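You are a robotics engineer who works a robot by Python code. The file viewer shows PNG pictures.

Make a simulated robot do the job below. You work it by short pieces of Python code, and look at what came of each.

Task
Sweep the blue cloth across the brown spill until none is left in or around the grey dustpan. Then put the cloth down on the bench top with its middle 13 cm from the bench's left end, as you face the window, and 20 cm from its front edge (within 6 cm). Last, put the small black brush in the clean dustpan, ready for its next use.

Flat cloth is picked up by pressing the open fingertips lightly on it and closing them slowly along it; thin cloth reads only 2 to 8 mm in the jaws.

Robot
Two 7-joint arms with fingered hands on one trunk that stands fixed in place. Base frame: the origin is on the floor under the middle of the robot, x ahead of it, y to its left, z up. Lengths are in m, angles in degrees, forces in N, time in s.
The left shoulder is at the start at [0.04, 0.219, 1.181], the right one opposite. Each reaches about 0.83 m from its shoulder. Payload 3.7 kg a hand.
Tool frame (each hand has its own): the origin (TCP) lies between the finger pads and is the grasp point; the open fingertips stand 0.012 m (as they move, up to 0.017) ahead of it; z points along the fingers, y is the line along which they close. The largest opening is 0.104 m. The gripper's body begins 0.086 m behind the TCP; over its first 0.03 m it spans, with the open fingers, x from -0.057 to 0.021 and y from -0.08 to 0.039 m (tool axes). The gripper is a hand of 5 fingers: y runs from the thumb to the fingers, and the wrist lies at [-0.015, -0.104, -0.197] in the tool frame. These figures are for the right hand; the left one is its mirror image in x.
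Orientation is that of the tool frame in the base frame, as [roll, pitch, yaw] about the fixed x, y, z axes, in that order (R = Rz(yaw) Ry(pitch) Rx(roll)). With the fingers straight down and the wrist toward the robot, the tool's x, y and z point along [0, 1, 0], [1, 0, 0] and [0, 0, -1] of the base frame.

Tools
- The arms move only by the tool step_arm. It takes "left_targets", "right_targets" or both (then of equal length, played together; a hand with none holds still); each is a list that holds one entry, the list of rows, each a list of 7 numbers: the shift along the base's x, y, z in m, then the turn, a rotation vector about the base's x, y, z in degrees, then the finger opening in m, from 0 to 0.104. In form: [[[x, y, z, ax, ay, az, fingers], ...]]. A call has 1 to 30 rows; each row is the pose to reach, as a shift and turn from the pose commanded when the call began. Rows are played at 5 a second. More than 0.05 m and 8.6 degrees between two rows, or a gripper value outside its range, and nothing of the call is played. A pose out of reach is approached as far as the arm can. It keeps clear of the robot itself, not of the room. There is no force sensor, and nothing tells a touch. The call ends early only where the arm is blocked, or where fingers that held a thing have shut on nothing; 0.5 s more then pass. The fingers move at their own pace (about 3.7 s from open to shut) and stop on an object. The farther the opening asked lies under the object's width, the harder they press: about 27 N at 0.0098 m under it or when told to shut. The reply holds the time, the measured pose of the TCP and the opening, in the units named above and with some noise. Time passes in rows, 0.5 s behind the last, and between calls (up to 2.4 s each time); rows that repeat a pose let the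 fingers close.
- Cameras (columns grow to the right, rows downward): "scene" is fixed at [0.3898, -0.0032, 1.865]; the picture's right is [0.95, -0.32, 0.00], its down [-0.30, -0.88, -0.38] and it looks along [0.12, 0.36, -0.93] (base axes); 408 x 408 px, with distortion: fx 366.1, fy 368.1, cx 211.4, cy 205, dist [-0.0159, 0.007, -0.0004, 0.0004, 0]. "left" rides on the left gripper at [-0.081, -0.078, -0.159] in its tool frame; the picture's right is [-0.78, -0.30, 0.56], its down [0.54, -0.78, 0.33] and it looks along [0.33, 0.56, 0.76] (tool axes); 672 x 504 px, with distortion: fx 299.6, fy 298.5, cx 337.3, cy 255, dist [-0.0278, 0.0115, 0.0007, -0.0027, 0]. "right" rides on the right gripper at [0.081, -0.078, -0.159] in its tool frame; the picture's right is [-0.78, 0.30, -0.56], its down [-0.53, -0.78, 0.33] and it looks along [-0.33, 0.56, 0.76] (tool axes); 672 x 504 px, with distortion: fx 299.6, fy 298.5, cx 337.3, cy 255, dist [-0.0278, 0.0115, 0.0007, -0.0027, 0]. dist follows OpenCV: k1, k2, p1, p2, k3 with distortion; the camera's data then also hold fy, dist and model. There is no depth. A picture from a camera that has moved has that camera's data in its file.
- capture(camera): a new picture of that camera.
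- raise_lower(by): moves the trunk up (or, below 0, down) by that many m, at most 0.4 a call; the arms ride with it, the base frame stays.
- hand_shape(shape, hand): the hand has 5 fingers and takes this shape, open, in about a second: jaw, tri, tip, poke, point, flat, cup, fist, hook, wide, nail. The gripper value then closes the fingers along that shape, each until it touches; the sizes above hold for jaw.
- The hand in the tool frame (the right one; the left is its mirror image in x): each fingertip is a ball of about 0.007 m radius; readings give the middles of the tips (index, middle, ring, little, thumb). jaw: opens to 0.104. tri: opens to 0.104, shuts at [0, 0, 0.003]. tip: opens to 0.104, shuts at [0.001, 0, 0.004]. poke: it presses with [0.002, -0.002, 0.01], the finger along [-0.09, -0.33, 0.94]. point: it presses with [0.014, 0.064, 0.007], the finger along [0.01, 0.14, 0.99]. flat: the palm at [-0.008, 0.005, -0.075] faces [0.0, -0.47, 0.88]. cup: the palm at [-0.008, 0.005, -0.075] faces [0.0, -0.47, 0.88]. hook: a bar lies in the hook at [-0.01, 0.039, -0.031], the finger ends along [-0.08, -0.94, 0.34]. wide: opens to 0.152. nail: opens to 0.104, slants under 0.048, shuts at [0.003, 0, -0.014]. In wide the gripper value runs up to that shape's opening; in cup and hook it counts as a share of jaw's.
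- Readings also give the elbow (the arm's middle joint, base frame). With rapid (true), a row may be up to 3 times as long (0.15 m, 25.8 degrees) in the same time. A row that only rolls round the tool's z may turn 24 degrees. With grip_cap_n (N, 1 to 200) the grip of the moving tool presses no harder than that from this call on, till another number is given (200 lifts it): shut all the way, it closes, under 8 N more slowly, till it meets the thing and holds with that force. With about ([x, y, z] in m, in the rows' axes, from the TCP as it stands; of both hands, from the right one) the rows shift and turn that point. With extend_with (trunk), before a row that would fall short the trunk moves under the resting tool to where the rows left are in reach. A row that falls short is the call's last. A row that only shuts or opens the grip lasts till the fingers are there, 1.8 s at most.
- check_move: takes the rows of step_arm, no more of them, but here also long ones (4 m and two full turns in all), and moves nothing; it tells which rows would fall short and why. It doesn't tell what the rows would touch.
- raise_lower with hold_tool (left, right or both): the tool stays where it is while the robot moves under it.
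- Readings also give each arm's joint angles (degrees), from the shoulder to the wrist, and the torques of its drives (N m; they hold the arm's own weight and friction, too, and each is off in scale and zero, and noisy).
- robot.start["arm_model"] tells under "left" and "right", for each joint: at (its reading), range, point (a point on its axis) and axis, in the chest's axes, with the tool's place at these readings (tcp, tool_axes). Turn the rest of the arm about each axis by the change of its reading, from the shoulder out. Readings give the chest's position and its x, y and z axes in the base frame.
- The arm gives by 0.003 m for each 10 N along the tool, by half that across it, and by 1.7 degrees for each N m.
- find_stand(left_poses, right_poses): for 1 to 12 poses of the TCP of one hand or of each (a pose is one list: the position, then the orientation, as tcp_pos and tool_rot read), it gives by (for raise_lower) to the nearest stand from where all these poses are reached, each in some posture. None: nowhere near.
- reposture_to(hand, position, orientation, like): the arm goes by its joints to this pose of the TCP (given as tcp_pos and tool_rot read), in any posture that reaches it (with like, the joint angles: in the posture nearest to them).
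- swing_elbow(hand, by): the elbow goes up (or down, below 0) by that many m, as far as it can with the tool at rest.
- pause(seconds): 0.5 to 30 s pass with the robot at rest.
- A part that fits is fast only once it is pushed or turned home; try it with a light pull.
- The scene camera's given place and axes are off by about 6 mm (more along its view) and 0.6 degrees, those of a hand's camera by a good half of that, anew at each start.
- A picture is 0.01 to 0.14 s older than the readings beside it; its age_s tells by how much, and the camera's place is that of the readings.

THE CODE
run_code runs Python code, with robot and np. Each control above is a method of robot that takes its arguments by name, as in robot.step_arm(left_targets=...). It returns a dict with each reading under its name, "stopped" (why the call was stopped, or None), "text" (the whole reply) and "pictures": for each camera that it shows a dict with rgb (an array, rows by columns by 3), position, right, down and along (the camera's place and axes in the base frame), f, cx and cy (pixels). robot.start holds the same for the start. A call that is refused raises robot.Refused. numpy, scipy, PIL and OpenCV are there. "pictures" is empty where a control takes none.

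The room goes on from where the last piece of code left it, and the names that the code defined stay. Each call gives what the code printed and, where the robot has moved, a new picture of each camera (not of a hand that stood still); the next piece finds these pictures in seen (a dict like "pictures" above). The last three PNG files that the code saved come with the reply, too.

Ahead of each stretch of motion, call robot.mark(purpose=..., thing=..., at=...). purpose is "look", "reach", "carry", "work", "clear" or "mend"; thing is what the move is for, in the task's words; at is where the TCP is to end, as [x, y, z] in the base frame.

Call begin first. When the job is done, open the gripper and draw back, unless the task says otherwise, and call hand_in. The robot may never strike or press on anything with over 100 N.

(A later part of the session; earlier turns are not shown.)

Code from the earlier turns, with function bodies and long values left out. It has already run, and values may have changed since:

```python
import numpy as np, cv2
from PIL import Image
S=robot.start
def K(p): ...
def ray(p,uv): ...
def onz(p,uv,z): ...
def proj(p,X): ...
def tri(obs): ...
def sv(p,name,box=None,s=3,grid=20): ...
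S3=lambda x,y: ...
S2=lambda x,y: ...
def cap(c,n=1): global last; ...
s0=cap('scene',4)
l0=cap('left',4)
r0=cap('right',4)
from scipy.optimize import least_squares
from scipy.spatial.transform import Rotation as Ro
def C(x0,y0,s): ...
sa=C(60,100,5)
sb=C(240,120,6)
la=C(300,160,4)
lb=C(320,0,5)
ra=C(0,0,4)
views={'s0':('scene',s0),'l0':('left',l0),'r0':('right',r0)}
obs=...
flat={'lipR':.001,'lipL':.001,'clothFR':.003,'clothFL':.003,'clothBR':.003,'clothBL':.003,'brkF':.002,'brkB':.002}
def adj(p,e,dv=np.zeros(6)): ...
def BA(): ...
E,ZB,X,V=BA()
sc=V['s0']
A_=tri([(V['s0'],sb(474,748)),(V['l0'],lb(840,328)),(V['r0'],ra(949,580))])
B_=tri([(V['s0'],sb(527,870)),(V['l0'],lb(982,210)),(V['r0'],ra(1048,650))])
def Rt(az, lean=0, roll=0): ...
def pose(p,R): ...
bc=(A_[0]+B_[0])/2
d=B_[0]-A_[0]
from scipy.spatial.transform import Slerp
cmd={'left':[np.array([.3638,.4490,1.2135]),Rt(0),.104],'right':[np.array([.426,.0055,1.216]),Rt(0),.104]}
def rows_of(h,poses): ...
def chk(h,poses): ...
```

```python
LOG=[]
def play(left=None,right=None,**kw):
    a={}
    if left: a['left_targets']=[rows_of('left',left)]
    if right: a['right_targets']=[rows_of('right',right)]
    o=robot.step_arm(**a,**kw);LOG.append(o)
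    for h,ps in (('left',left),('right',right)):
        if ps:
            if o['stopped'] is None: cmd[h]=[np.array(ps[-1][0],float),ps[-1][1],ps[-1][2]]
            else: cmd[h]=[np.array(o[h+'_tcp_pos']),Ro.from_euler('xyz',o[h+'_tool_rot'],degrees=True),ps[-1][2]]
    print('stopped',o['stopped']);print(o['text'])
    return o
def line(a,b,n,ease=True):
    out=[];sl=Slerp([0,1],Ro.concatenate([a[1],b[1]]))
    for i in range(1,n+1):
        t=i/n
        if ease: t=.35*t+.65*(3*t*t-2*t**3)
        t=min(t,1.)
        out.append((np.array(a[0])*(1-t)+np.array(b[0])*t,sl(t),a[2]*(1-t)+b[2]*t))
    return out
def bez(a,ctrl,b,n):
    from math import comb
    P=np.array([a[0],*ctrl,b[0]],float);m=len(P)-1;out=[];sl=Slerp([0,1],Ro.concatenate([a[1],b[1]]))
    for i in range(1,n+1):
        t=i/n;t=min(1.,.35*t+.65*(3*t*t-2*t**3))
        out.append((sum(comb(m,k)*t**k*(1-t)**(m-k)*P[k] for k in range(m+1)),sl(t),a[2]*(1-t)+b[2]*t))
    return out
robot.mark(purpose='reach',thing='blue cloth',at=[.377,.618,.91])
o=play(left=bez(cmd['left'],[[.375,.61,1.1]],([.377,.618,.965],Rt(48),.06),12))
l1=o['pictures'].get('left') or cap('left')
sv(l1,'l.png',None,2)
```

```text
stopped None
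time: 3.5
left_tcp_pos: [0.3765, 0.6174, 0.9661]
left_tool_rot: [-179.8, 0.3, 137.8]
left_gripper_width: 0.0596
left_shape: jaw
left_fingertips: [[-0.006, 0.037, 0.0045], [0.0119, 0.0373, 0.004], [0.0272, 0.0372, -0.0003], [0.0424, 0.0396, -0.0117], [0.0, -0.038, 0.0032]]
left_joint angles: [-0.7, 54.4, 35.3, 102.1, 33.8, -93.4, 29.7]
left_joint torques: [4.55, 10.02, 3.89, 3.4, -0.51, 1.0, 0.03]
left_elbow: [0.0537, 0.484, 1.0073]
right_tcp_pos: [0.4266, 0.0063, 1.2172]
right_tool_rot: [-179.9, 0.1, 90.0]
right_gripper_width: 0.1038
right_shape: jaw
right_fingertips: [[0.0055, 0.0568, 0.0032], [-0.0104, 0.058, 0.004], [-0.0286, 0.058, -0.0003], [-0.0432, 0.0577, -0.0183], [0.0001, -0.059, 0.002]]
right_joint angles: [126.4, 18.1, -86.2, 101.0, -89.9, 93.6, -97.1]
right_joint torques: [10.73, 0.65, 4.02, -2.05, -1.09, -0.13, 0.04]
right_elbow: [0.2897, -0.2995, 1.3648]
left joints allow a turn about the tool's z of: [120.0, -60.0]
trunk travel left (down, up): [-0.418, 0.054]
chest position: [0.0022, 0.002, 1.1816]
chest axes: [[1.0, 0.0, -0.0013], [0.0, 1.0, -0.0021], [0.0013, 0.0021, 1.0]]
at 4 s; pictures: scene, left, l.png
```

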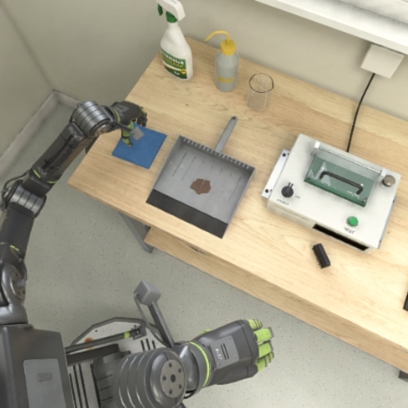

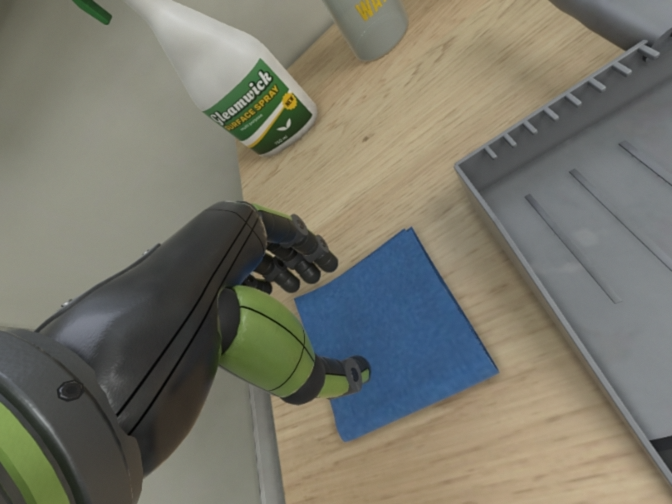

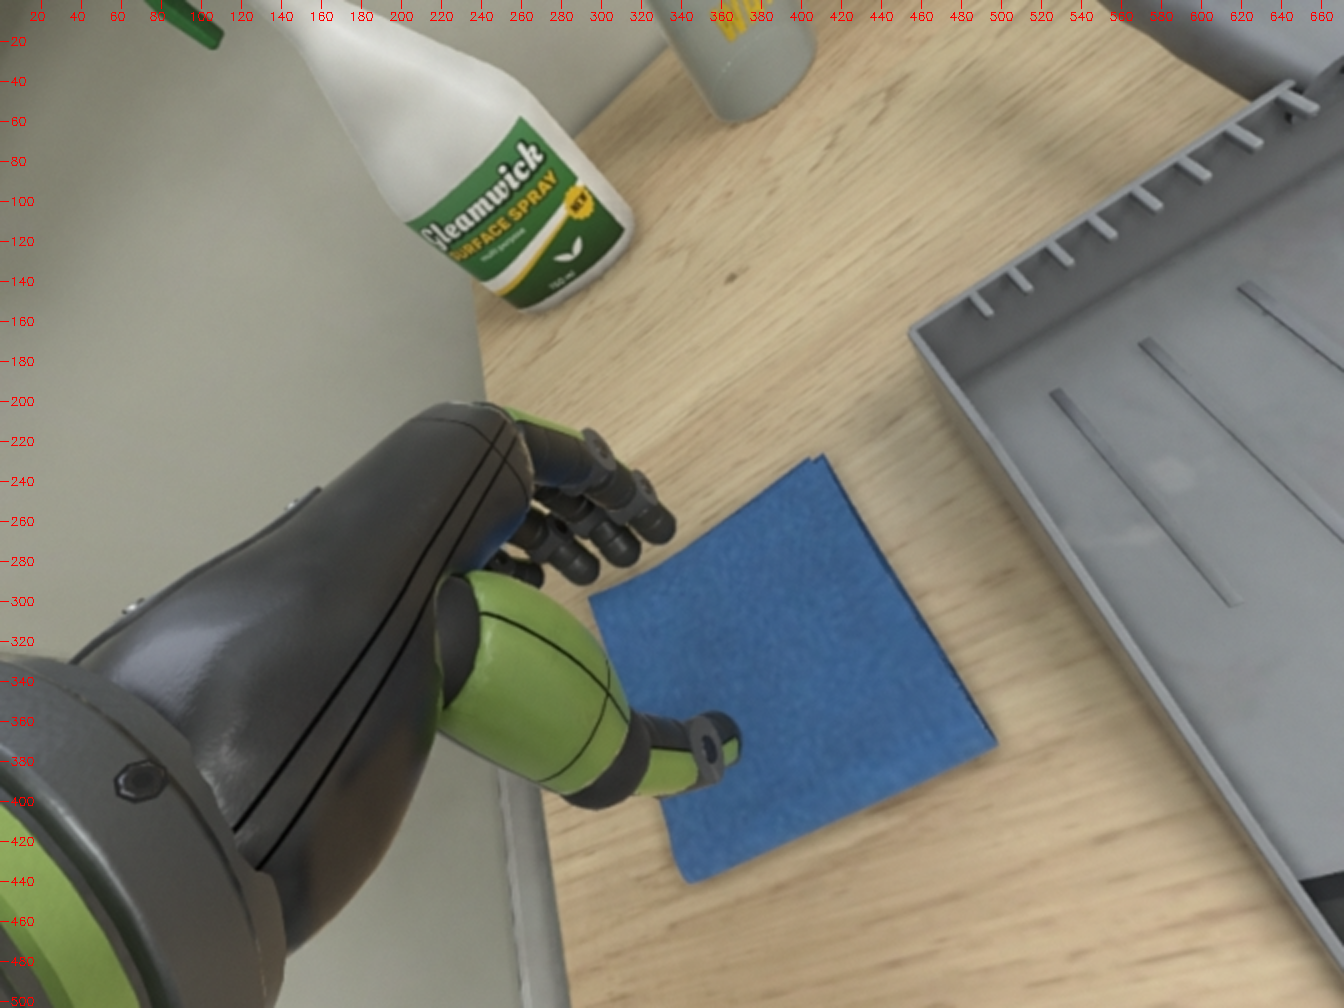

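```python
views['l1']=('left',l1)
obs['clothFR']['l1']=S2(998,744);obs['clothFL']['l1']=S2(686,885);obs['clothBR']['l1']=S2(821,454);obs['clothBL']['l1']=S2(588,597)
obs['backL']['l1']=S2(907,332)
obs['rib1B']={'l1':S2(1055,392),'l0':la(276,565),'s0':sa(632,265)}
obs['rib1F']={'l1':S2(1236,605),'l0':la(450,619),'s0':sa(563,381)}
obs['rib2B']={'l1':S2(1145,341),'l0':la(296,501),'s0':sa(677,284)}
obs['knot']={'l1':S2(732,277),'s0':S3(561,315)}
obs['tooth1']={'l1':S2(990,315),'l0':la(197,559)}
obs['tooth7']={'l1':S2(1260,147),'l0':la(251,392)}
flat={'lipR':.001,'lipL':.001,'brkF':.002,'brkB':.002,'knot':0}
E,ZB,X,V=BA()
for n in X: print(n,X[n],[np.round(proj(V[v],X[n])[0]-uv,1).tolist() for v,uv in obs[n].items()])
sv(l1,'l.png',(280,210,520,450),5)
```

```text
cost 40.56760233459552 dof 72 z 0.899454405902767 +- 0.0035128362078430298
[[ 0.0025  0.0005  0.0003 -0.3076  0.1245 -0.3198]
 [ 0.0036  0.0004 -0.0012 -0.2124  0.3657  0.3024]
 [ 0.0006 -0.003   0.     -0.0017  0.4194 -0.0078]]
lipR [0.5135 0.2571 0.9002] [[-0.0, 0.1], [0.2, -0.0], [-0.1, -0.2]]
lipL [0.3427 0.4278 0.9004] [[-0.3, 0.1], [-0.1, -0.1]]
lipR2 [0.5441 0.2902 0.9049] [[0.7, 0.1], [0.5, 0.3], [-0.1, -0.3]]
lipL2 [0.3758 0.4584 0.9051] [[0.1, -0.2], [0.1, 0.0]]
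backR [0.6665 0.4091 0.9462] [[0.8, -0.2], [-0.1, -0.5], [-0.5, 0.5]]
backL [0.4945 0.5816 0.9453] [[0.3, -0.4], [-0.4, 0.6], [0.3, 0.0]]
clothFR [0.3783 0.5259 0.902 ] [[0.1, 0.1], [0.0, -0.3], [-0.1, 0.1]]
clothFL [0.2846 0.6075 0.9023] [[-0.5, 0.4], [-0.3, -0.1], [0.0, -0.0]]
clothBR [0.4618 0.6196 0.9012] [[-0.0, 0.1], [-0.1, 0.1], [0.1, -0.0]]
clothBL [0.3675 0.6964 0.9188] [[0.3, -0.3], [0.2, 0.0], [-0.0, 0.1]]
screwF [0.6809 0.3484 0.9072] [[-0.0, -0.0], [0.1, 0.1], [0.1, -0.1]]
screwB [0.7725 0.4403 0.9077] [[-0.1, 0.2], [-0.2, 0.1], [0.1, -0.0]]
brkF [0.661  0.3418 0.9016] [[-0.4, 0.2], [-0.3, 0.1], [0.2, 0.0]]
brkB [0.7807 0.4623 0.9017] [[-0.1, -0.1], [-0.6, -0.2], [-0.1, 0.5]]
green [0.8371 0.1738 0.9806] [[-0.1, 0.0], [-0.1, 0.0], [0.1, 0.0]]
dispTL [0.7541 0.2041 0.9564] [[-0.3, -0.2], [0.1, 0.2], [0.4, -0.1]]
dispBL [0.7543 0.2037 0.919 ] [[0.0, 0.2], [0.2, 0.2], [0.1, -0.3]]
dispTR [0.8574 0.1003 0.9566] [[0.0, -0.1], [0.1, 0.0], [0.0, 0.0]]
dispBR [0.8571 0.1001 0.9199] [[0.0, -0.0], [0.1, 0.0], [0.0, -0.1]]
pinL [0.8166 0.3271 1.0045] [[-0.1, -0.0], [-0.0, 0.0], [0.1, 0.0]]
rib1B [0.4986 0.5409 0.9039] [[-0.1, -0.0], [0.1, -0.2], [-0.2, 0.1]]
rib1F [0.4393 0.4813 0.9028] [[-0.0, 0.0], [0.0, -0.0], [0.2, -0.2]]
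rib2B [0.5199 0.5196 0.9045] [[-0.1, -0.1], [0.3, -0.2], [-0.3, 0.2]]
knot [0.5529 0.7082 0.8994] [[-0.1, -0.0], [0.0, 0.2]]
tooth1 [0.4989 0.5562 0.9494] [[0.1, 0.1], [-0.2, -0.1]]
tooth7 [0.5539 0.5039 0.9466] [[-0.1, -0.2], [0.6, 0.2]]
at 4 s; pictures: l.png
```

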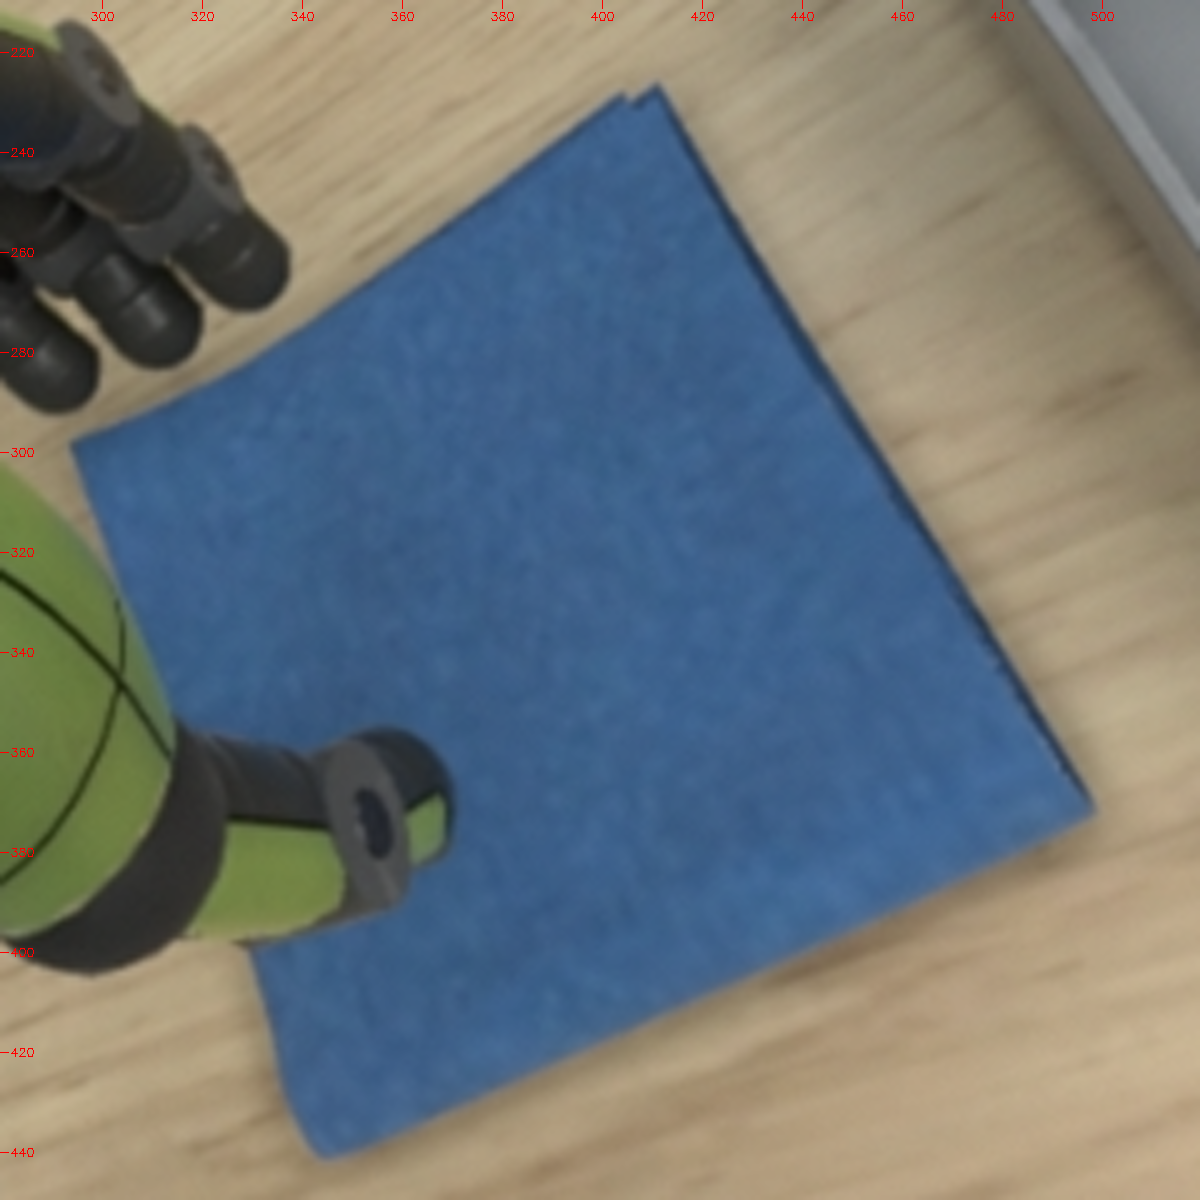

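```python
def fk(h,o):
    m=S['arm_model'][h];q=np.radians(np.array(o[h+'_joint angles'])-m['at'])
    P=np.array(m['point']+[m['tcp']]);A=np.array(m['axis'])
    for i in range(7):
        R=Ro.from_rotvec(A[i]/np.linalg.norm(A[i])*q[i]);P[i+1:]=P[i]+R.apply(P[i+1:]-P[i])
        if i<6: A[i+1:]=R.apply(A[i+1:])
    return P+o['chest position'],A
def force(h,o,ref):
    P,A=fk(h,o);J=np.cross(A,P[7]-P[:7]);dt=np.array(o[h+'_joint torques'])-ref[h+'_joint torques']
    w=np.array([1,1,1,1,3,3,3.])
    F=np.linalg.lstsq(J*w[:,None],dt*w,rcond=None)[0]
    print('dtau',dt,'Jz',J[:,2],'F on env',F);return F
ref=o
o=play(left=line(cmd['left'],([.377,.615,.916],Rt(48),.06),6))
force('left',o,ref)
l2=cap('left');sv(l2,'l.png',(200,150,560,480),3)
```

```text
stopped None
time: 5.0
left_tcp_pos: [0.3765, 0.6126, 0.9162]
left_tool_rot: [-179.8, 0.2, 137.8]
left_gripper_width: 0.0596
left_shape: jaw
left_fingertips: [[-0.006, 0.037, 0.0045], [0.0119, 0.0373, 0.004], [0.0272, 0.0372, -0.0003], [0.0424, 0.0396, -0.0117], [0.0, -0.038, 0.0032]]
left_joint angles: [-4.6, 50.4, 33.8, 101.3, 30.9, -87.1, 30.3]
left_joint torques: [4.48, 9.26, 3.89, 3.85, -0.66, 1.18, 0.05]
left_elbow: [0.0441, 0.4727, 0.9868]
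right_tcp_pos: [0.4266, 0.0063, 1.2173]
right_tool_rot: [-179.9, 0.1, 90.0]
right_gripper_width: 0.1038
right_shape: jaw
right_fingertips: [[0.0055, 0.0568, 0.0032], [-0.0104, 0.058, 0.004], [-0.0286, 0.058, -0.0003], [-0.0432, 0.0577, -0.0183], [0.0001, -0.059, 0.002]]
right_joint angles: [126.5, 18.1, -86.1, 100.8, -89.8, 93.7, -97.2]
right_joint torques: [10.93, 0.56, 4.15, -1.82, -1.2, -0.12, 0.03]
right_elbow: [0.2866, -0.2985, 1.3638]
left joints allow a turn about the tool's z of: [130.0, -50.0]
trunk travel left (down, up): [-0.418, 0.054]
chest position: [0.0018, 0.0016, 1.1802]
chest axes: [[1.0, 0.0, -0.0012], [0.0, 1.0, -0.0021], [0.0012, 0.0021, 1.0]]
dtau [-0.07 -0.76  0.    0.45 -0.15  0.18  0.02] Jz [ 0.3355  0.3921  0.2787  0.2479 -0.0419  0.0965  0.009 ] F on env [ 1.0822  0.6718 -0.8553]
at 5 s; pictures: scene, left, l.png
```

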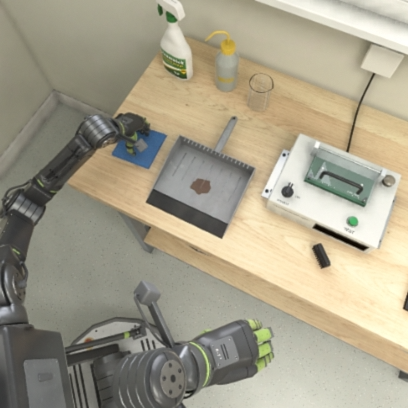

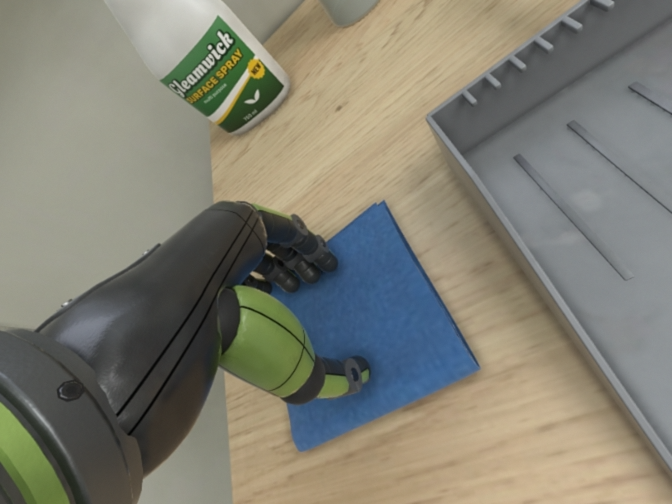

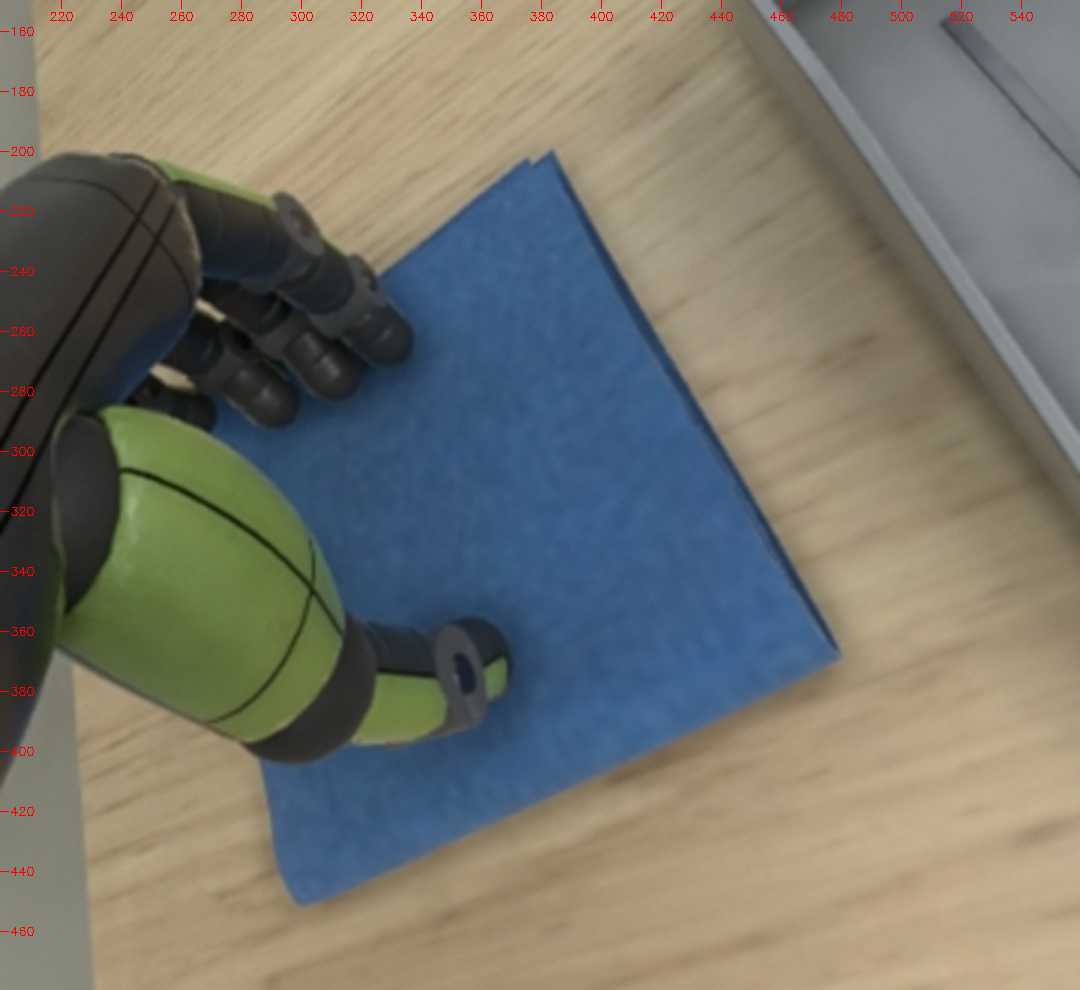

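```python
views['l2']=('left',l2);c2=C(200,150,3)
obs['clothFR']['l2']=c2(842,656);obs['clothBR']['l2']=c2(552,150)
obs['backL']['l2']=(426,118);obs['knot']['l2']=(338.5,107.5);obs['rib1B']['l2']=(517,156);obs['rib1F']['l2']=(630,278);obs['rib2B']['l2']=(570,122)
E,ZB,X,V=BA()
ref=o
o=play(left=line(cmd['left'],([.377,.615,.911],Rt(48),.06),2))
force('left',o,ref)
l3=cap('left');sv(l3,'l.png',(200,150,560,480),3)
```

```text
cost 48.92914153699358 dof 86 z 0.9005515923587873 +- 0.0031730142223932367
[[ 0.0022  0.0004  0.001  -0.2635  0.1266 -0.3241]
 [ 0.0035  0.001  -0.0013 -0.1682  0.3015  0.3007]
 [ 0.0003 -0.0033 -0.0003  0.0279  0.3926  0.0178]]
stopped None
time: 5.7
left_tcp_pos: [0.3773, 0.6134, 0.9147]
left_tool_rot: [179.8, 0.1, 137.9]
left_gripper_width: 0.0598
left_shape: jaw
left_fingertips: [[-0.006, 0.037, 0.0045], [0.0119, 0.0373, 0.004], [0.0272, 0.0372, -0.0003], [0.0424, 0.0396, -0.0117], [0.0, -0.038, 0.0032]]
left_joint angles: [-4.7, 50.1, 33.7, 101.3, 30.5, -86.5, 30.4]
left_joint torques: [3.74, 8.11, 2.87, 2.89, -0.22, 0.73, 0.02]
left_elbow: [0.042, 0.4724, 0.9839]
right_tcp_pos: [0.4262, 0.006, 1.2173]
right_tool_rot: [-179.9, 0.1, 90.0]
right_gripper_width: 0.1038
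right_shape: jaw
right_fingertips: [[0.0055, 0.0568, 0.0032], [-0.0104, 0.058, 0.004], [-0.0286, 0.058, -0.0003], [-0.0432, 0.0577, -0.0183], [0.0001, -0.059, 0.002]]
right_joint angles: [126.5, 18.0, -86.1, 100.8, -89.8, 93.7, -97.2]
right_joint torques: [10.88, 0.0, 3.85, -2.28, -1.12, -0.12, 0.01]
right_elbow: [0.2859, -0.2992, 1.3646]
left joints allow a turn about the tool's z of: [130.0, -150.0]
trunk travel left (down, up): [-0.418, 0.054]
chest position: [0.0008, 0.0019, 1.1792]
chest axes: [[1.0, 0.0001, -0.0008], [-0.0001, 1.0, -0.0016], [0.0008, 0.0016, 1.0]]
dtau [-0.74 -1.15 -1.02 -0.96  0.44 -0.45 -0.03] Jz [ 0.3365  0.3923  0.279   0.2503 -0.0423  0.0976  0.0092] F on env [-0.4795 -1.3828 -2.6432]
at 6 s; pictures: scene, l.png
```

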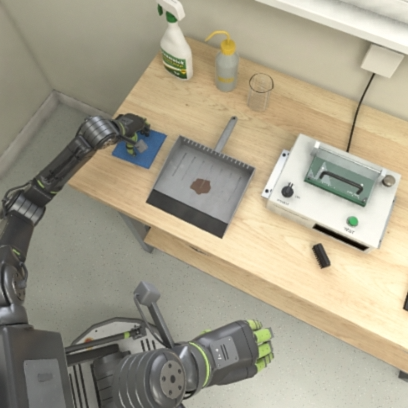

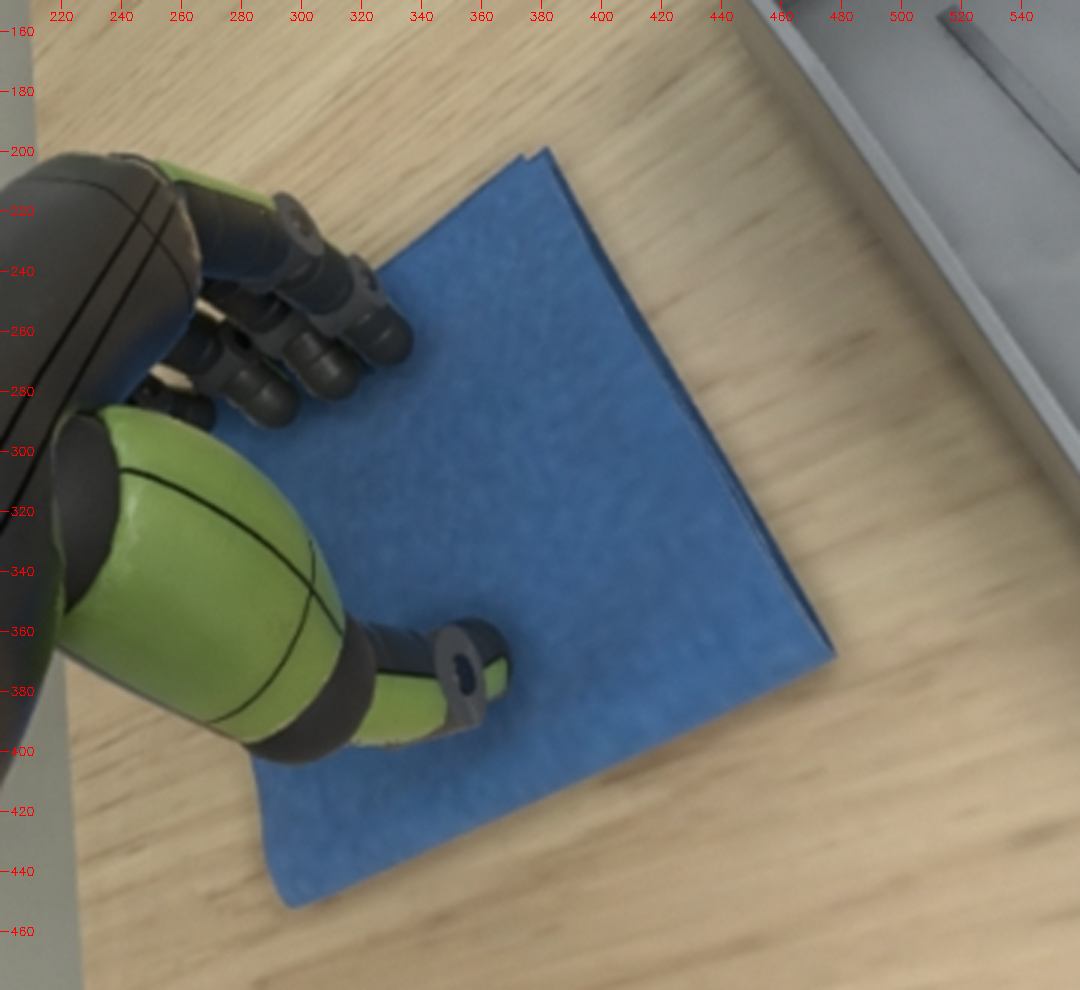

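```python
o=play(left=[([.377,.615,.911],Rt(48,min(1,.5*(i+1))),max(0,.06-.005*(i+1))) for i in range(12)]+[([.377,.615,.911],Rt(48,1),0)])
force('left',o,ref)
l3=cap('left');sv(l3,'l.png',(200,150,560,480),3)
```

```text
stopped None
time: 9.8
left_tcp_pos: [0.3763, 0.6132, 0.9144]
left_tool_rot: [178.9, -0.2, 137.9]
left_gripper_width: 0.0103
left_shape: jaw
left_fingertips: [[-0.0037, 0.0139, 0.0044], [0.0106, 0.0131, 0.0034], [0.0266, 0.0094, 0.0014], [0.0427, 0.0095, -0.0116], [-0.0013, -0.0025, 0.0004]]
left_joint angles: [-5.3, 49.6, 33.8, 102.2, 29.6, -85.9, 30.6]
left_joint torques: [3.59, 8.32, 2.82, 2.37, -0.46, 0.35, -0.03]
left_elbow: [0.0393, 0.4663, 0.9809]
right_tcp_pos: [0.4265, 0.0061, 1.2172]
right_tool_rot: [-179.9, 0.1, 90.0]
right_gripper_width: 0.1038
right_shape: jaw
right_fingertips: [[0.0055, 0.0568, 0.0032], [-0.0104, 0.058, 0.004], [-0.0286, 0.058, -0.0003], [-0.0432, 0.0577, -0.0183], [0.0001, -0.059, 0.002]]
right_joint angles: [126.4, 18.0, -86.2, 100.7, -89.8, 93.7, -97.2]
right_joint torques: [11.05, 0.59, 3.81, -2.06, -1.14, -0.14, 0.01]
right_elbow: [0.2859, -0.2992, 1.3646]
left joints allow a turn about the tool's z of: [140.0, -150.0]
trunk travel left (down, up): [-0.418, 0.054]
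chest position: [0.0009, 0.0017, 1.1792]
chest axes: [[1.0, 0.0, -0.0009], [0.0, 1.0, -0.0014], [0.0009, 0.0014, 1.0]]
dtau [-0.89 -0.94 -1.07 -1.48  0.2  -0.83 -0.08] Jz [ 0.3365  0.3909  0.2799  0.2528 -0.0452  0.0995  0.0092] F on env [-2.3411 -0.8799 -2.5943]
at 10 s; pictures: scene, left, l.png
```

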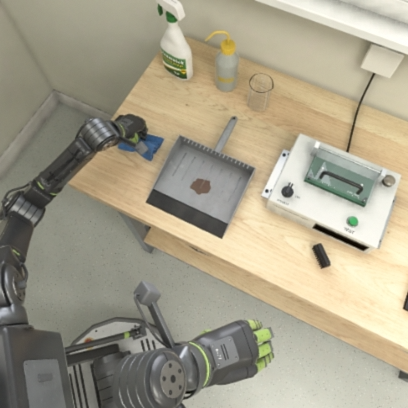

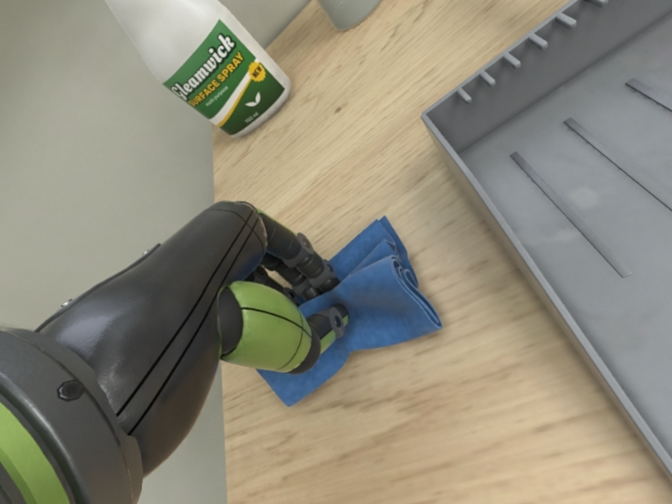

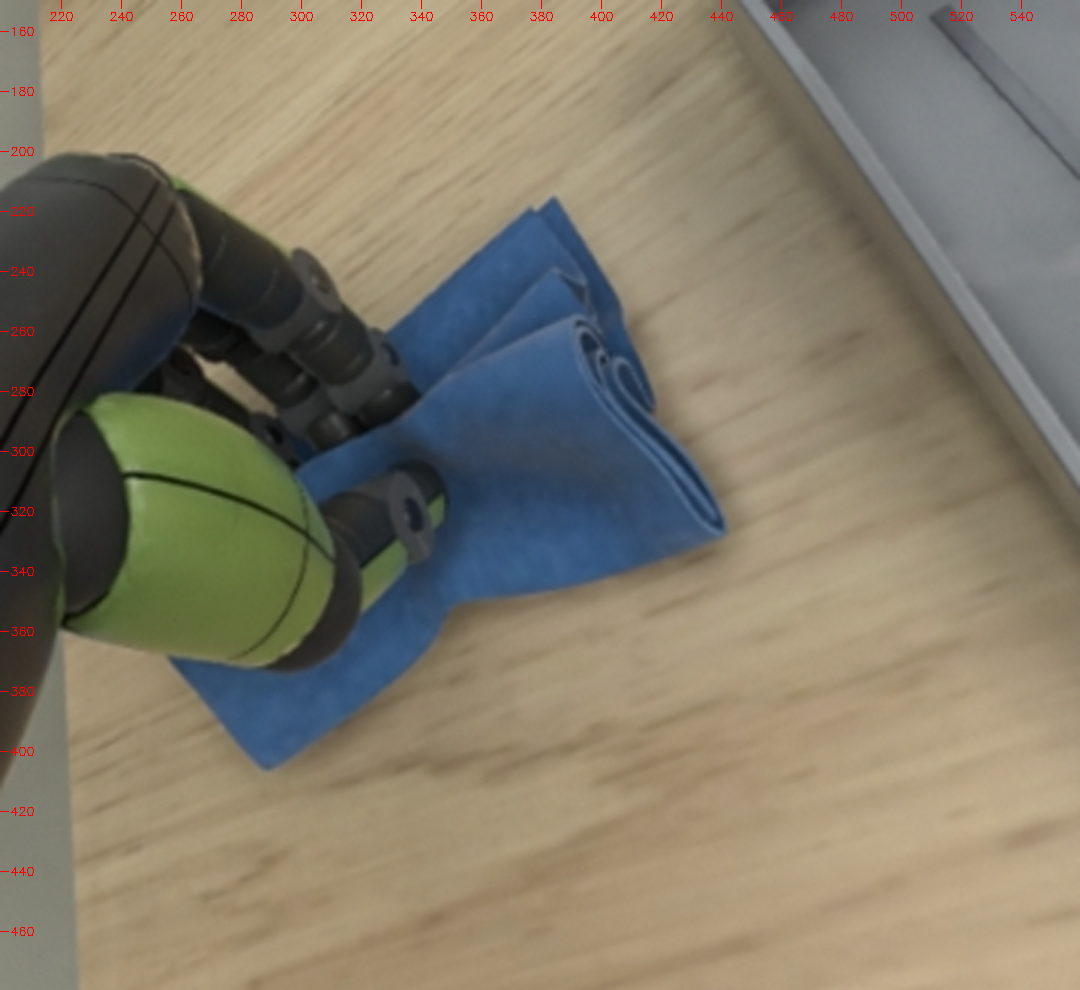

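```python
U=np.array([.7071,-.7071,0]);Vv=np.array([.7071,.7071,0]);LC=(X['lipR']+X['lipL'])/2;LC[2]=0
def pan(u,v,z): return LC+U*u+Vv*v+np.array([0,0,z])
def topan(p): d=np.array(p)-LC;return np.array([d@U,d@Vv,d[2]])
for uv in [(448,362),(490,348),(537,352),(558,409),(512,478),(443,446)]: print('spill',topan(onz(V['l0'],la(*uv),ZB+.003)))
robot.mark(purpose='carry',thing='blue cloth',at=pan(0,.07,.92).tolist())
a=cmd['left'];b=(pan(0,.065,.98),Rt(45,1),0)
ps=bez(a,[[.377,.615,1.05],[.39,.585,1.05],pan(-.02,.065,1.04)],b,16)
for p in ps: print(topan(p[0]))
o=play(left=ps)
l4=cap('left');sv(l4,'l.png',None,2)
```

```text
spill [0.0159 0.1413 0.9036]
spill [0.0253 0.1246 0.9036]
spill [0.0269 0.104  0.9036]
spill [0.0043 0.0885 0.9036]
spill [-0.028   0.0986  0.9036]
spill [-0.0211  0.1317  0.9036]
[-0.2282  0.1561  0.9265]
[-0.2273  0.1557  0.9468]
[-0.2247  0.1546  0.9687]
[-0.2192  0.1523  0.9896]
[-0.2097  0.1483  1.0075]
[-0.1952  0.1421  1.0212]
[-0.1753  0.1336  1.0302]
[-0.1506  0.1231  1.0344]
[-0.1225  0.1113  1.0344]
[-0.0933  0.0991  1.0307]
[-0.0654  0.0877  1.0242]
[-0.0413  0.0783  1.0155]
[-0.0227  0.0714  1.0057]
[-0.0102  0.0672  0.9957]
[-0.0031  0.0654  0.9868]
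[-0.     0.065  0.98 ]
stopped None
time: 13.6
left_tcp_pos: [0.4736, 0.387, 0.9812]
left_tool_rot: [178.9, 0.0, 134.9]
left_gripper_width: 0.0059
left_shape: jaw
left_fingertips: [[-0.0021, 0.0134, 0.0033], [0.0103, 0.0111, 0.0038], [0.0279, 0.0051, 0.0], [0.0421, 0.0068, -0.0125], [-0.0013, -0.0025, 0.0004]]
left_joint angles: [39.4, 55.6, -25.4, 115.6, 32.3, -108.3, 68.9]
left_joint torques: [8.3, 5.6, 4.74, 1.78, -0.9, 0.65, -0.01]
left_elbow: [0.172, 0.4737, 1.0511]
right_tcp_pos: [0.4266, 0.0063, 1.2172]
right_tool_rot: [-179.9, 0.1, 90.0]
right_gripper_width: 0.1038
right_shape: jaw
right_fingertips: [[0.0055, 0.0568, 0.0032], [-0.0104, 0.058, 0.004], [-0.0286, 0.058, -0.0003], [-0.0432, 0.0577, -0.0183], [0.0001, -0.059, 0.002]]
right_joint angles: [126.5, 18.0, -86.1, 101.0, -89.8, 93.7, -97.0]
right_joint torques: [10.9, 0.72, 3.76, -2.0, -1.16, -0.13, 0.03]
right_elbow: [0.289, -0.3005, 1.3661]
left joints allow a turn about the tool's z of: [230.0, -100.0]
trunk travel left (down, up): [-0.418, 0.054]
chest position: [0.0028, 0.0014, 1.1807]
chest axes: [[1.0, 0.0, -0.002], [0.0, 1.0, -0.0015], [0.002, 0.0015, 1.0]]
at 14 s; pictures: scene, left, l.png
```

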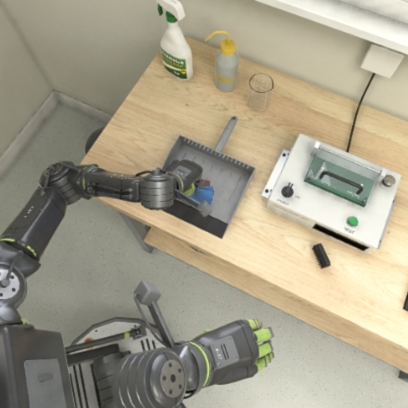

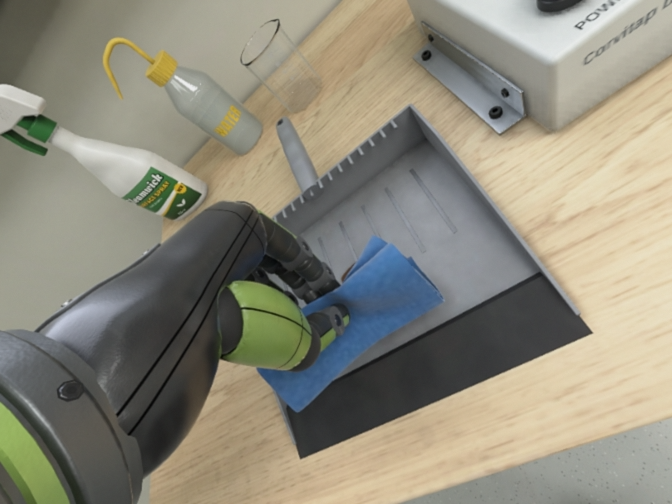

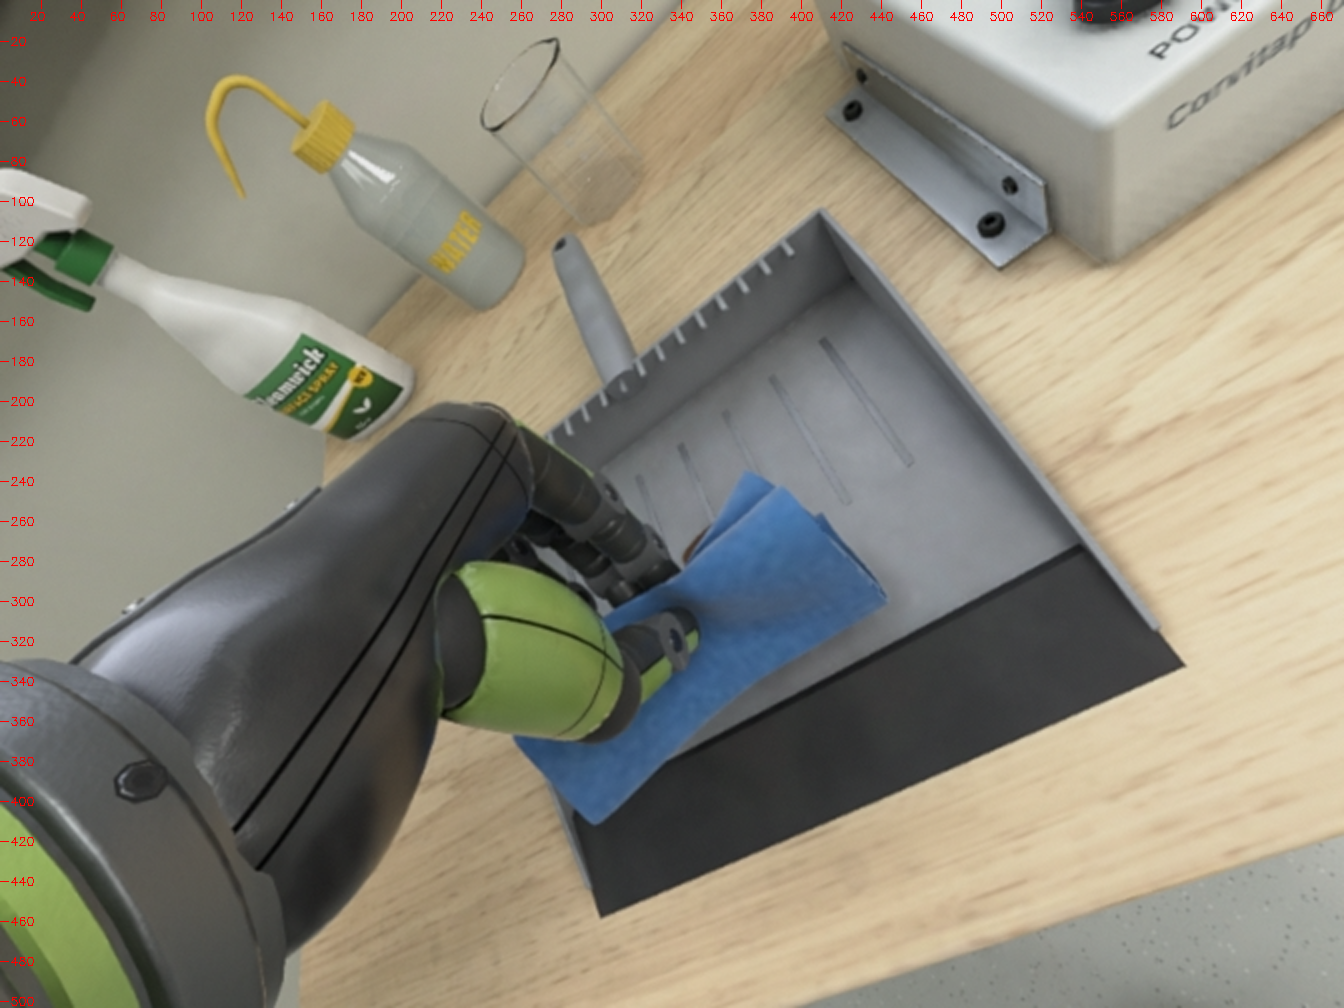

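```python
views['l4']=('left',l4)
for n,uv in dict(lipR=(1187,665),lipL=(600,918),backR=(821,207),screwF=(991,222),screwB=(852,109),brkF=(1000,268),brkB=(826,114)).items(): obs[n]['l4']=S2(*uv)
obs['rib7B']={'l0':la(397,201),'r0':ra(50,335),'s0':sa(906,384),'l4':S2(822,339)}
obs['rib7F']={'l0':la(570,217),'r0':ra(97,554),'l4':S2(911,465)}
E,ZB,X,V=BA()
for n in ['lipR','lipL','lipR2','backR','backL','rib7B','rib7F','rib1B','rib1F']: print(n,topan(X[n]))
ref=o
robot.mark(purpose='work',thing='brown spill in the grey dustpan',at=pan(0,.155,.921).tolist())
R1=Rt(45,1)
p1=(pan(0,.068,.921),R1,0);p2=(pan(0,.155,.921),R1,0)
o=play(left=line(cmd['left'],p1,7)+line(p1,p2,12))
force('left',o,ref)
l5=cap('left');sv(l5,'l.png',None,2)
```

```text
cost 57.305374851685166 dof 108 z 0.9014813539971013 +- 0.002525377687348578
[[ 0.0019  0.0003  0.0012 -0.2921  0.1707 -0.2524]
 [ 0.0047  0.0004 -0.0014 -0.136   0.2134  0.3463]
 [ 0.0003 -0.0032 -0.0008 -0.0419  0.4538  0.1021]]
lipR [ 0.121  -0.0005  0.9021]
lipL [-0.1197 -0.0002  0.9024]
lipR2 [0.1193 0.0445 0.9065]
backR [0.1219 0.2148 0.948 ]
backL [-0.1211  0.2158  0.9461]
rib7B [0.0902 0.1907 0.9046]
rib7F [0.0898 0.1062 0.9033]
rib1B [-0.0893  0.1904  0.904 ]
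rib1F [-0.0893  0.1064  0.9033]
stopped None
time: 17.9
left_tcp_pos: [0.5392, 0.4505, 0.9224]
left_tool_rot: [178.9, 0.0, 134.9]
left_gripper_width: 0.0059
left_shape: jaw
left_fingertips: [[-0.0021, 0.0134, 0.0033], [0.0103, 0.0111, 0.0038], [0.0279, 0.0051, 0.0], [0.0421, 0.0068, -0.0125], [-0.0013, -0.0025, 0.0004]]
left_joint angles: [39.1, 52.7, -27.3, 94.2, 27.7, -90.1, 59.8]
left_joint torques: [9.99, 5.42, 4.41, 2.41, -1.1, 0.77, -0.02]
left_elbow: [0.1811, 0.4689, 1.037]
right_tcp_pos: [0.4265, 0.0063, 1.2172]
right_tool_rot: [-179.9, 0.1, 90.0]
right_gripper_width: 0.1038
right_shape: jaw
right_fingertips: [[0.0055, 0.0568, 0.0032], [-0.0104, 0.058, 0.004], [-0.0286, 0.058, -0.0003], [-0.0432, 0.0577, -0.0183], [0.0001, -0.059, 0.002]]
right_joint angles: [126.5, 18.0, -86.1, 101.1, -89.8, 93.7, -96.9]
right_joint torques: [10.73, 1.43, 4.32, -1.93, -1.07, -0.19, 0.0]
right_elbow: [0.289, -0.3005, 1.3661]
left joints allow a turn about the tool's z of: [130.0, -110.0]
trunk travel left (down, up): [-0.418, 0.054]
chest position: [0.0028, 0.0016, 1.1807]
chest axes: [[1.0, 0.0, -0.0021], [0.0, 1.0, -0.0016], [0.0021, 0.0016, 1.0]]
dtau [ 1.69 -0.18 -0.33  0.63 -0.2   0.12 -0.01] Jz [ 0.4965  0.1791  0.3073  0.19   -0.0881  0.0645  0.0092] F on env [ 0.0334 -0.5996  2.2407]
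at 18 s; pictures: scene, left, l.png
```

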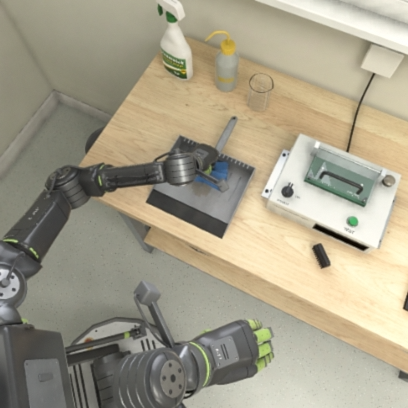

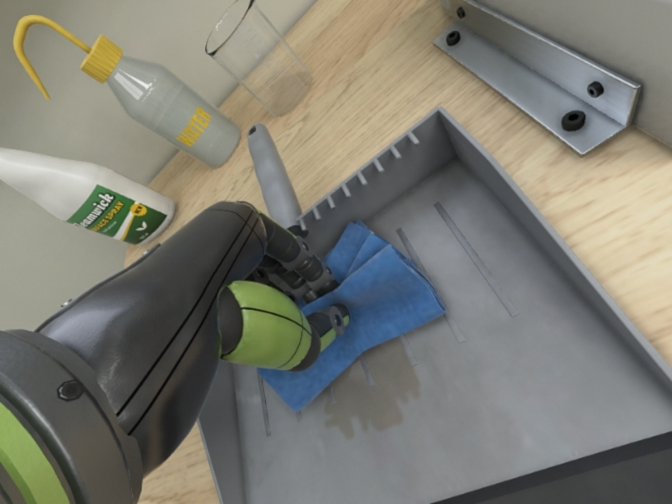

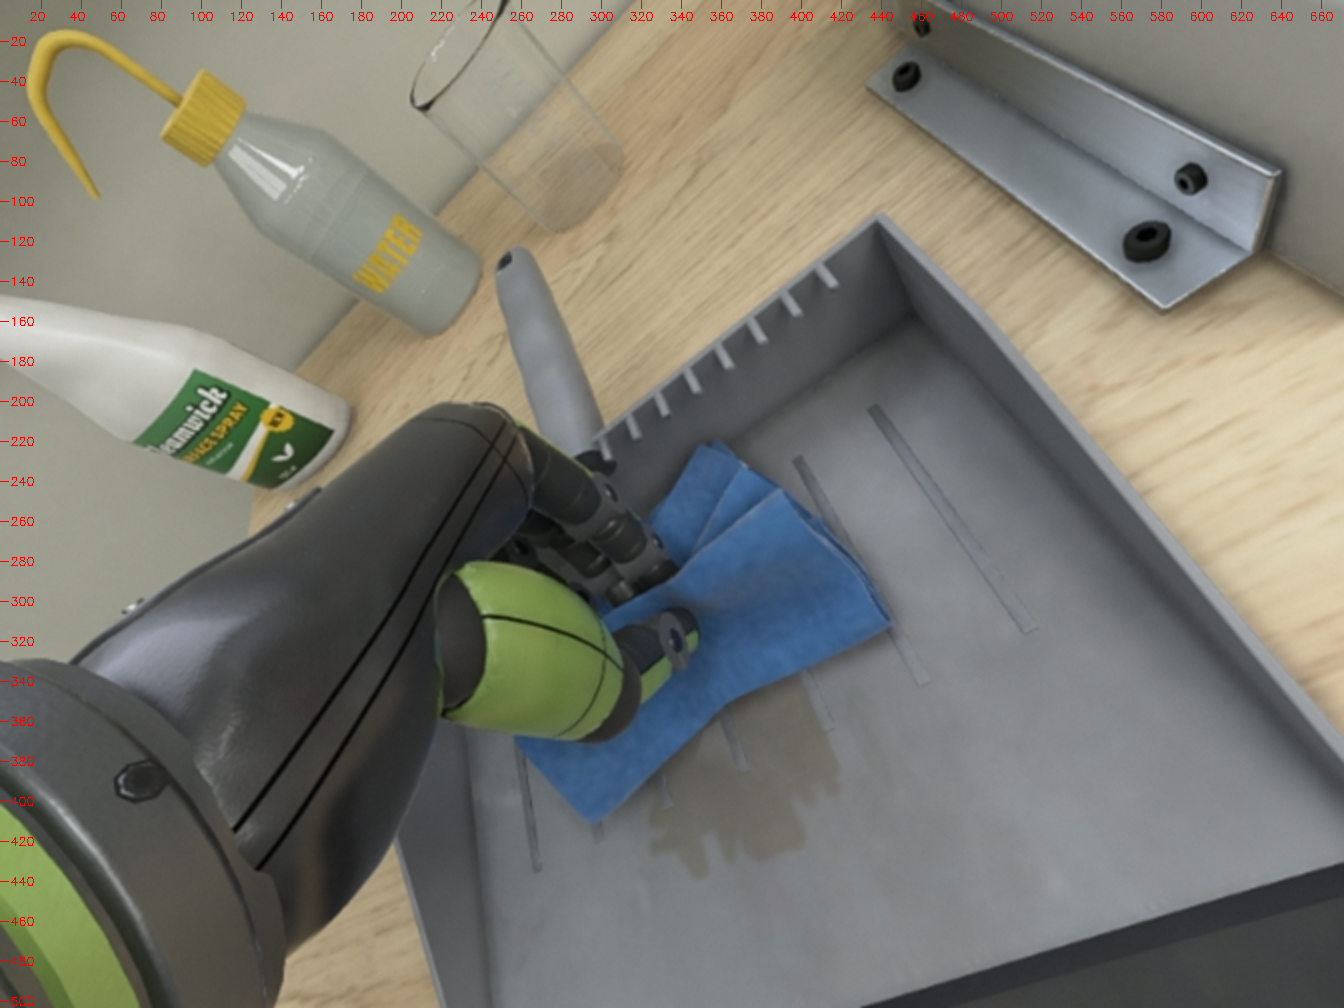

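```python
def rect(p,cam,name,z=.9035,u=(-.16,.16),v=(-.04,.25),res=.0004,gain=1):
    q=adj(p,E[cam]);uu,vv=np.meshgrid(np.arange(*u,res),np.arange(v[1],v[0],-res))
    Pw=LC+uu[...,None]*U+vv[...,None]*Vv+[0,0,z]
    c=(Pw-q['position'])@np.array([q['right'],q['down'],q['along']]).T
    x=c[...,0]/c[...,2];y=c[...,1]/c[...,2];r2=x*x+y*y;k1,k2,p1,p2,_=q['dist'];k=1+k1*r2+k2*r2*r2
    mx=(x*k+2*p1*x*y+p2*(r2+2*x*x))*q['f']+q['cx'];my=(y*k+p1*(r2+2*y*y)+2*p2*x*y)*q['fy']+q['cy']
    a=cv2.remap(p['rgb'].astype(np.float32),mx.astype(np.float32),my.astype(np.float32),cv2.INTER_CUBIC)
    g=a.mean(2,keepdims=True);a=np.clip(g+(a-g)*gain,0,255).astype(np.uint8).copy()
    for t in np.arange(-.4,.6,.02):
        Xp=int((t-u[0])/res);Yp=int((v[1]-t)/res)
        cv2.line(a,(Xp,0),(Xp,6),(255,0,0));cv2.putText(a,'%d'%round(t*100),(Xp-8,18),0,.4,(255,0,0));cv2.line(a,(0,Yp),(6,Yp),(255,0,0));cv2.putText(a,'%d'%round(t*100),(8,Yp+4),0,.4,(255,0,0))
    Image.fromarray(a).save(name);return a
rect(l5,'left','a.png',gain=2)
ref=o
p3=(pan(0,.062,.919),R1,0)
ps=line((pan(0,.155,.919),R1,0),p3,12)
o=play(left=ps)
force('left',o,ref)
l6=cap('left');sv(l6,'l.png',None,2);_=rect(l6,'left','b.png',gain=2)
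```

```text
stopped None
time: 20.5
left_tcp_pos: [0.4719, 0.3843, 0.9208]
left_tool_rot: [179.0, 0.0, 134.7]
left_gripper_width: 0.006
left_shape: jaw
left_fingertips: [[-0.0016, 0.0143, 0.0044], [0.0103, 0.0111, 0.0038], [0.0279, 0.0051, 0.0], [0.0421, 0.0068, -0.0125], [-0.0013, -0.0025, 0.0004]]
left_joint angles: [31.2, 55.7, -27.5, 115.0, 27.6, -100.5, 72.9]
left_joint torques: [7.89, 4.92, 3.72, 1.78, -0.62, 0.24, -0.01]
left_elbow: [0.1535, 0.4767, 1.0305]
right_tcp_pos: [0.4264, 0.0062, 1.2172]
right_tool_rot: [-179.9, 0.1, 90.0]
right_gripper_width: 0.1038
right_shape: jaw
right_fingertips: [[0.0055, 0.0568, 0.0032], [-0.0104, 0.058, 0.004], [-0.0286, 0.058, -0.0003], [-0.0432, 0.0577, -0.0183], [0.0001, -0.059, 0.002]]
right_joint angles: [126.6, 17.9, -86.1, 100.8, -89.7, 93.8, -97.1]
right_joint torques: [10.98, 0.17, 4.37, -2.0, -1.05, -0.16, 0.03]
right_elbow: [0.2831, -0.2993, 1.3634]
left joints allow a turn about the tool's z of: [230.0, -100.0]
trunk travel left (down, up): [-0.418, 0.054]
chest position: [0.0027, 0.0005, 1.1806]
chest axes: [[1.0, 0.0, -0.0016], [0.0, 1.0, -0.0014], [0.0016, 0.0014, 1.0]]
dtau [-2.1  -0.5  -0.69 -0.63  0.48 -0.53  0.01] Jz [ 0.4311  0.1412  0.3084  0.1603 -0.1008  0.0437  0.0094] F on env [-1.8176  0.1456 -3.262 ]
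at 21 s; pictures: scene, left, a.png, l.png, b.png
```

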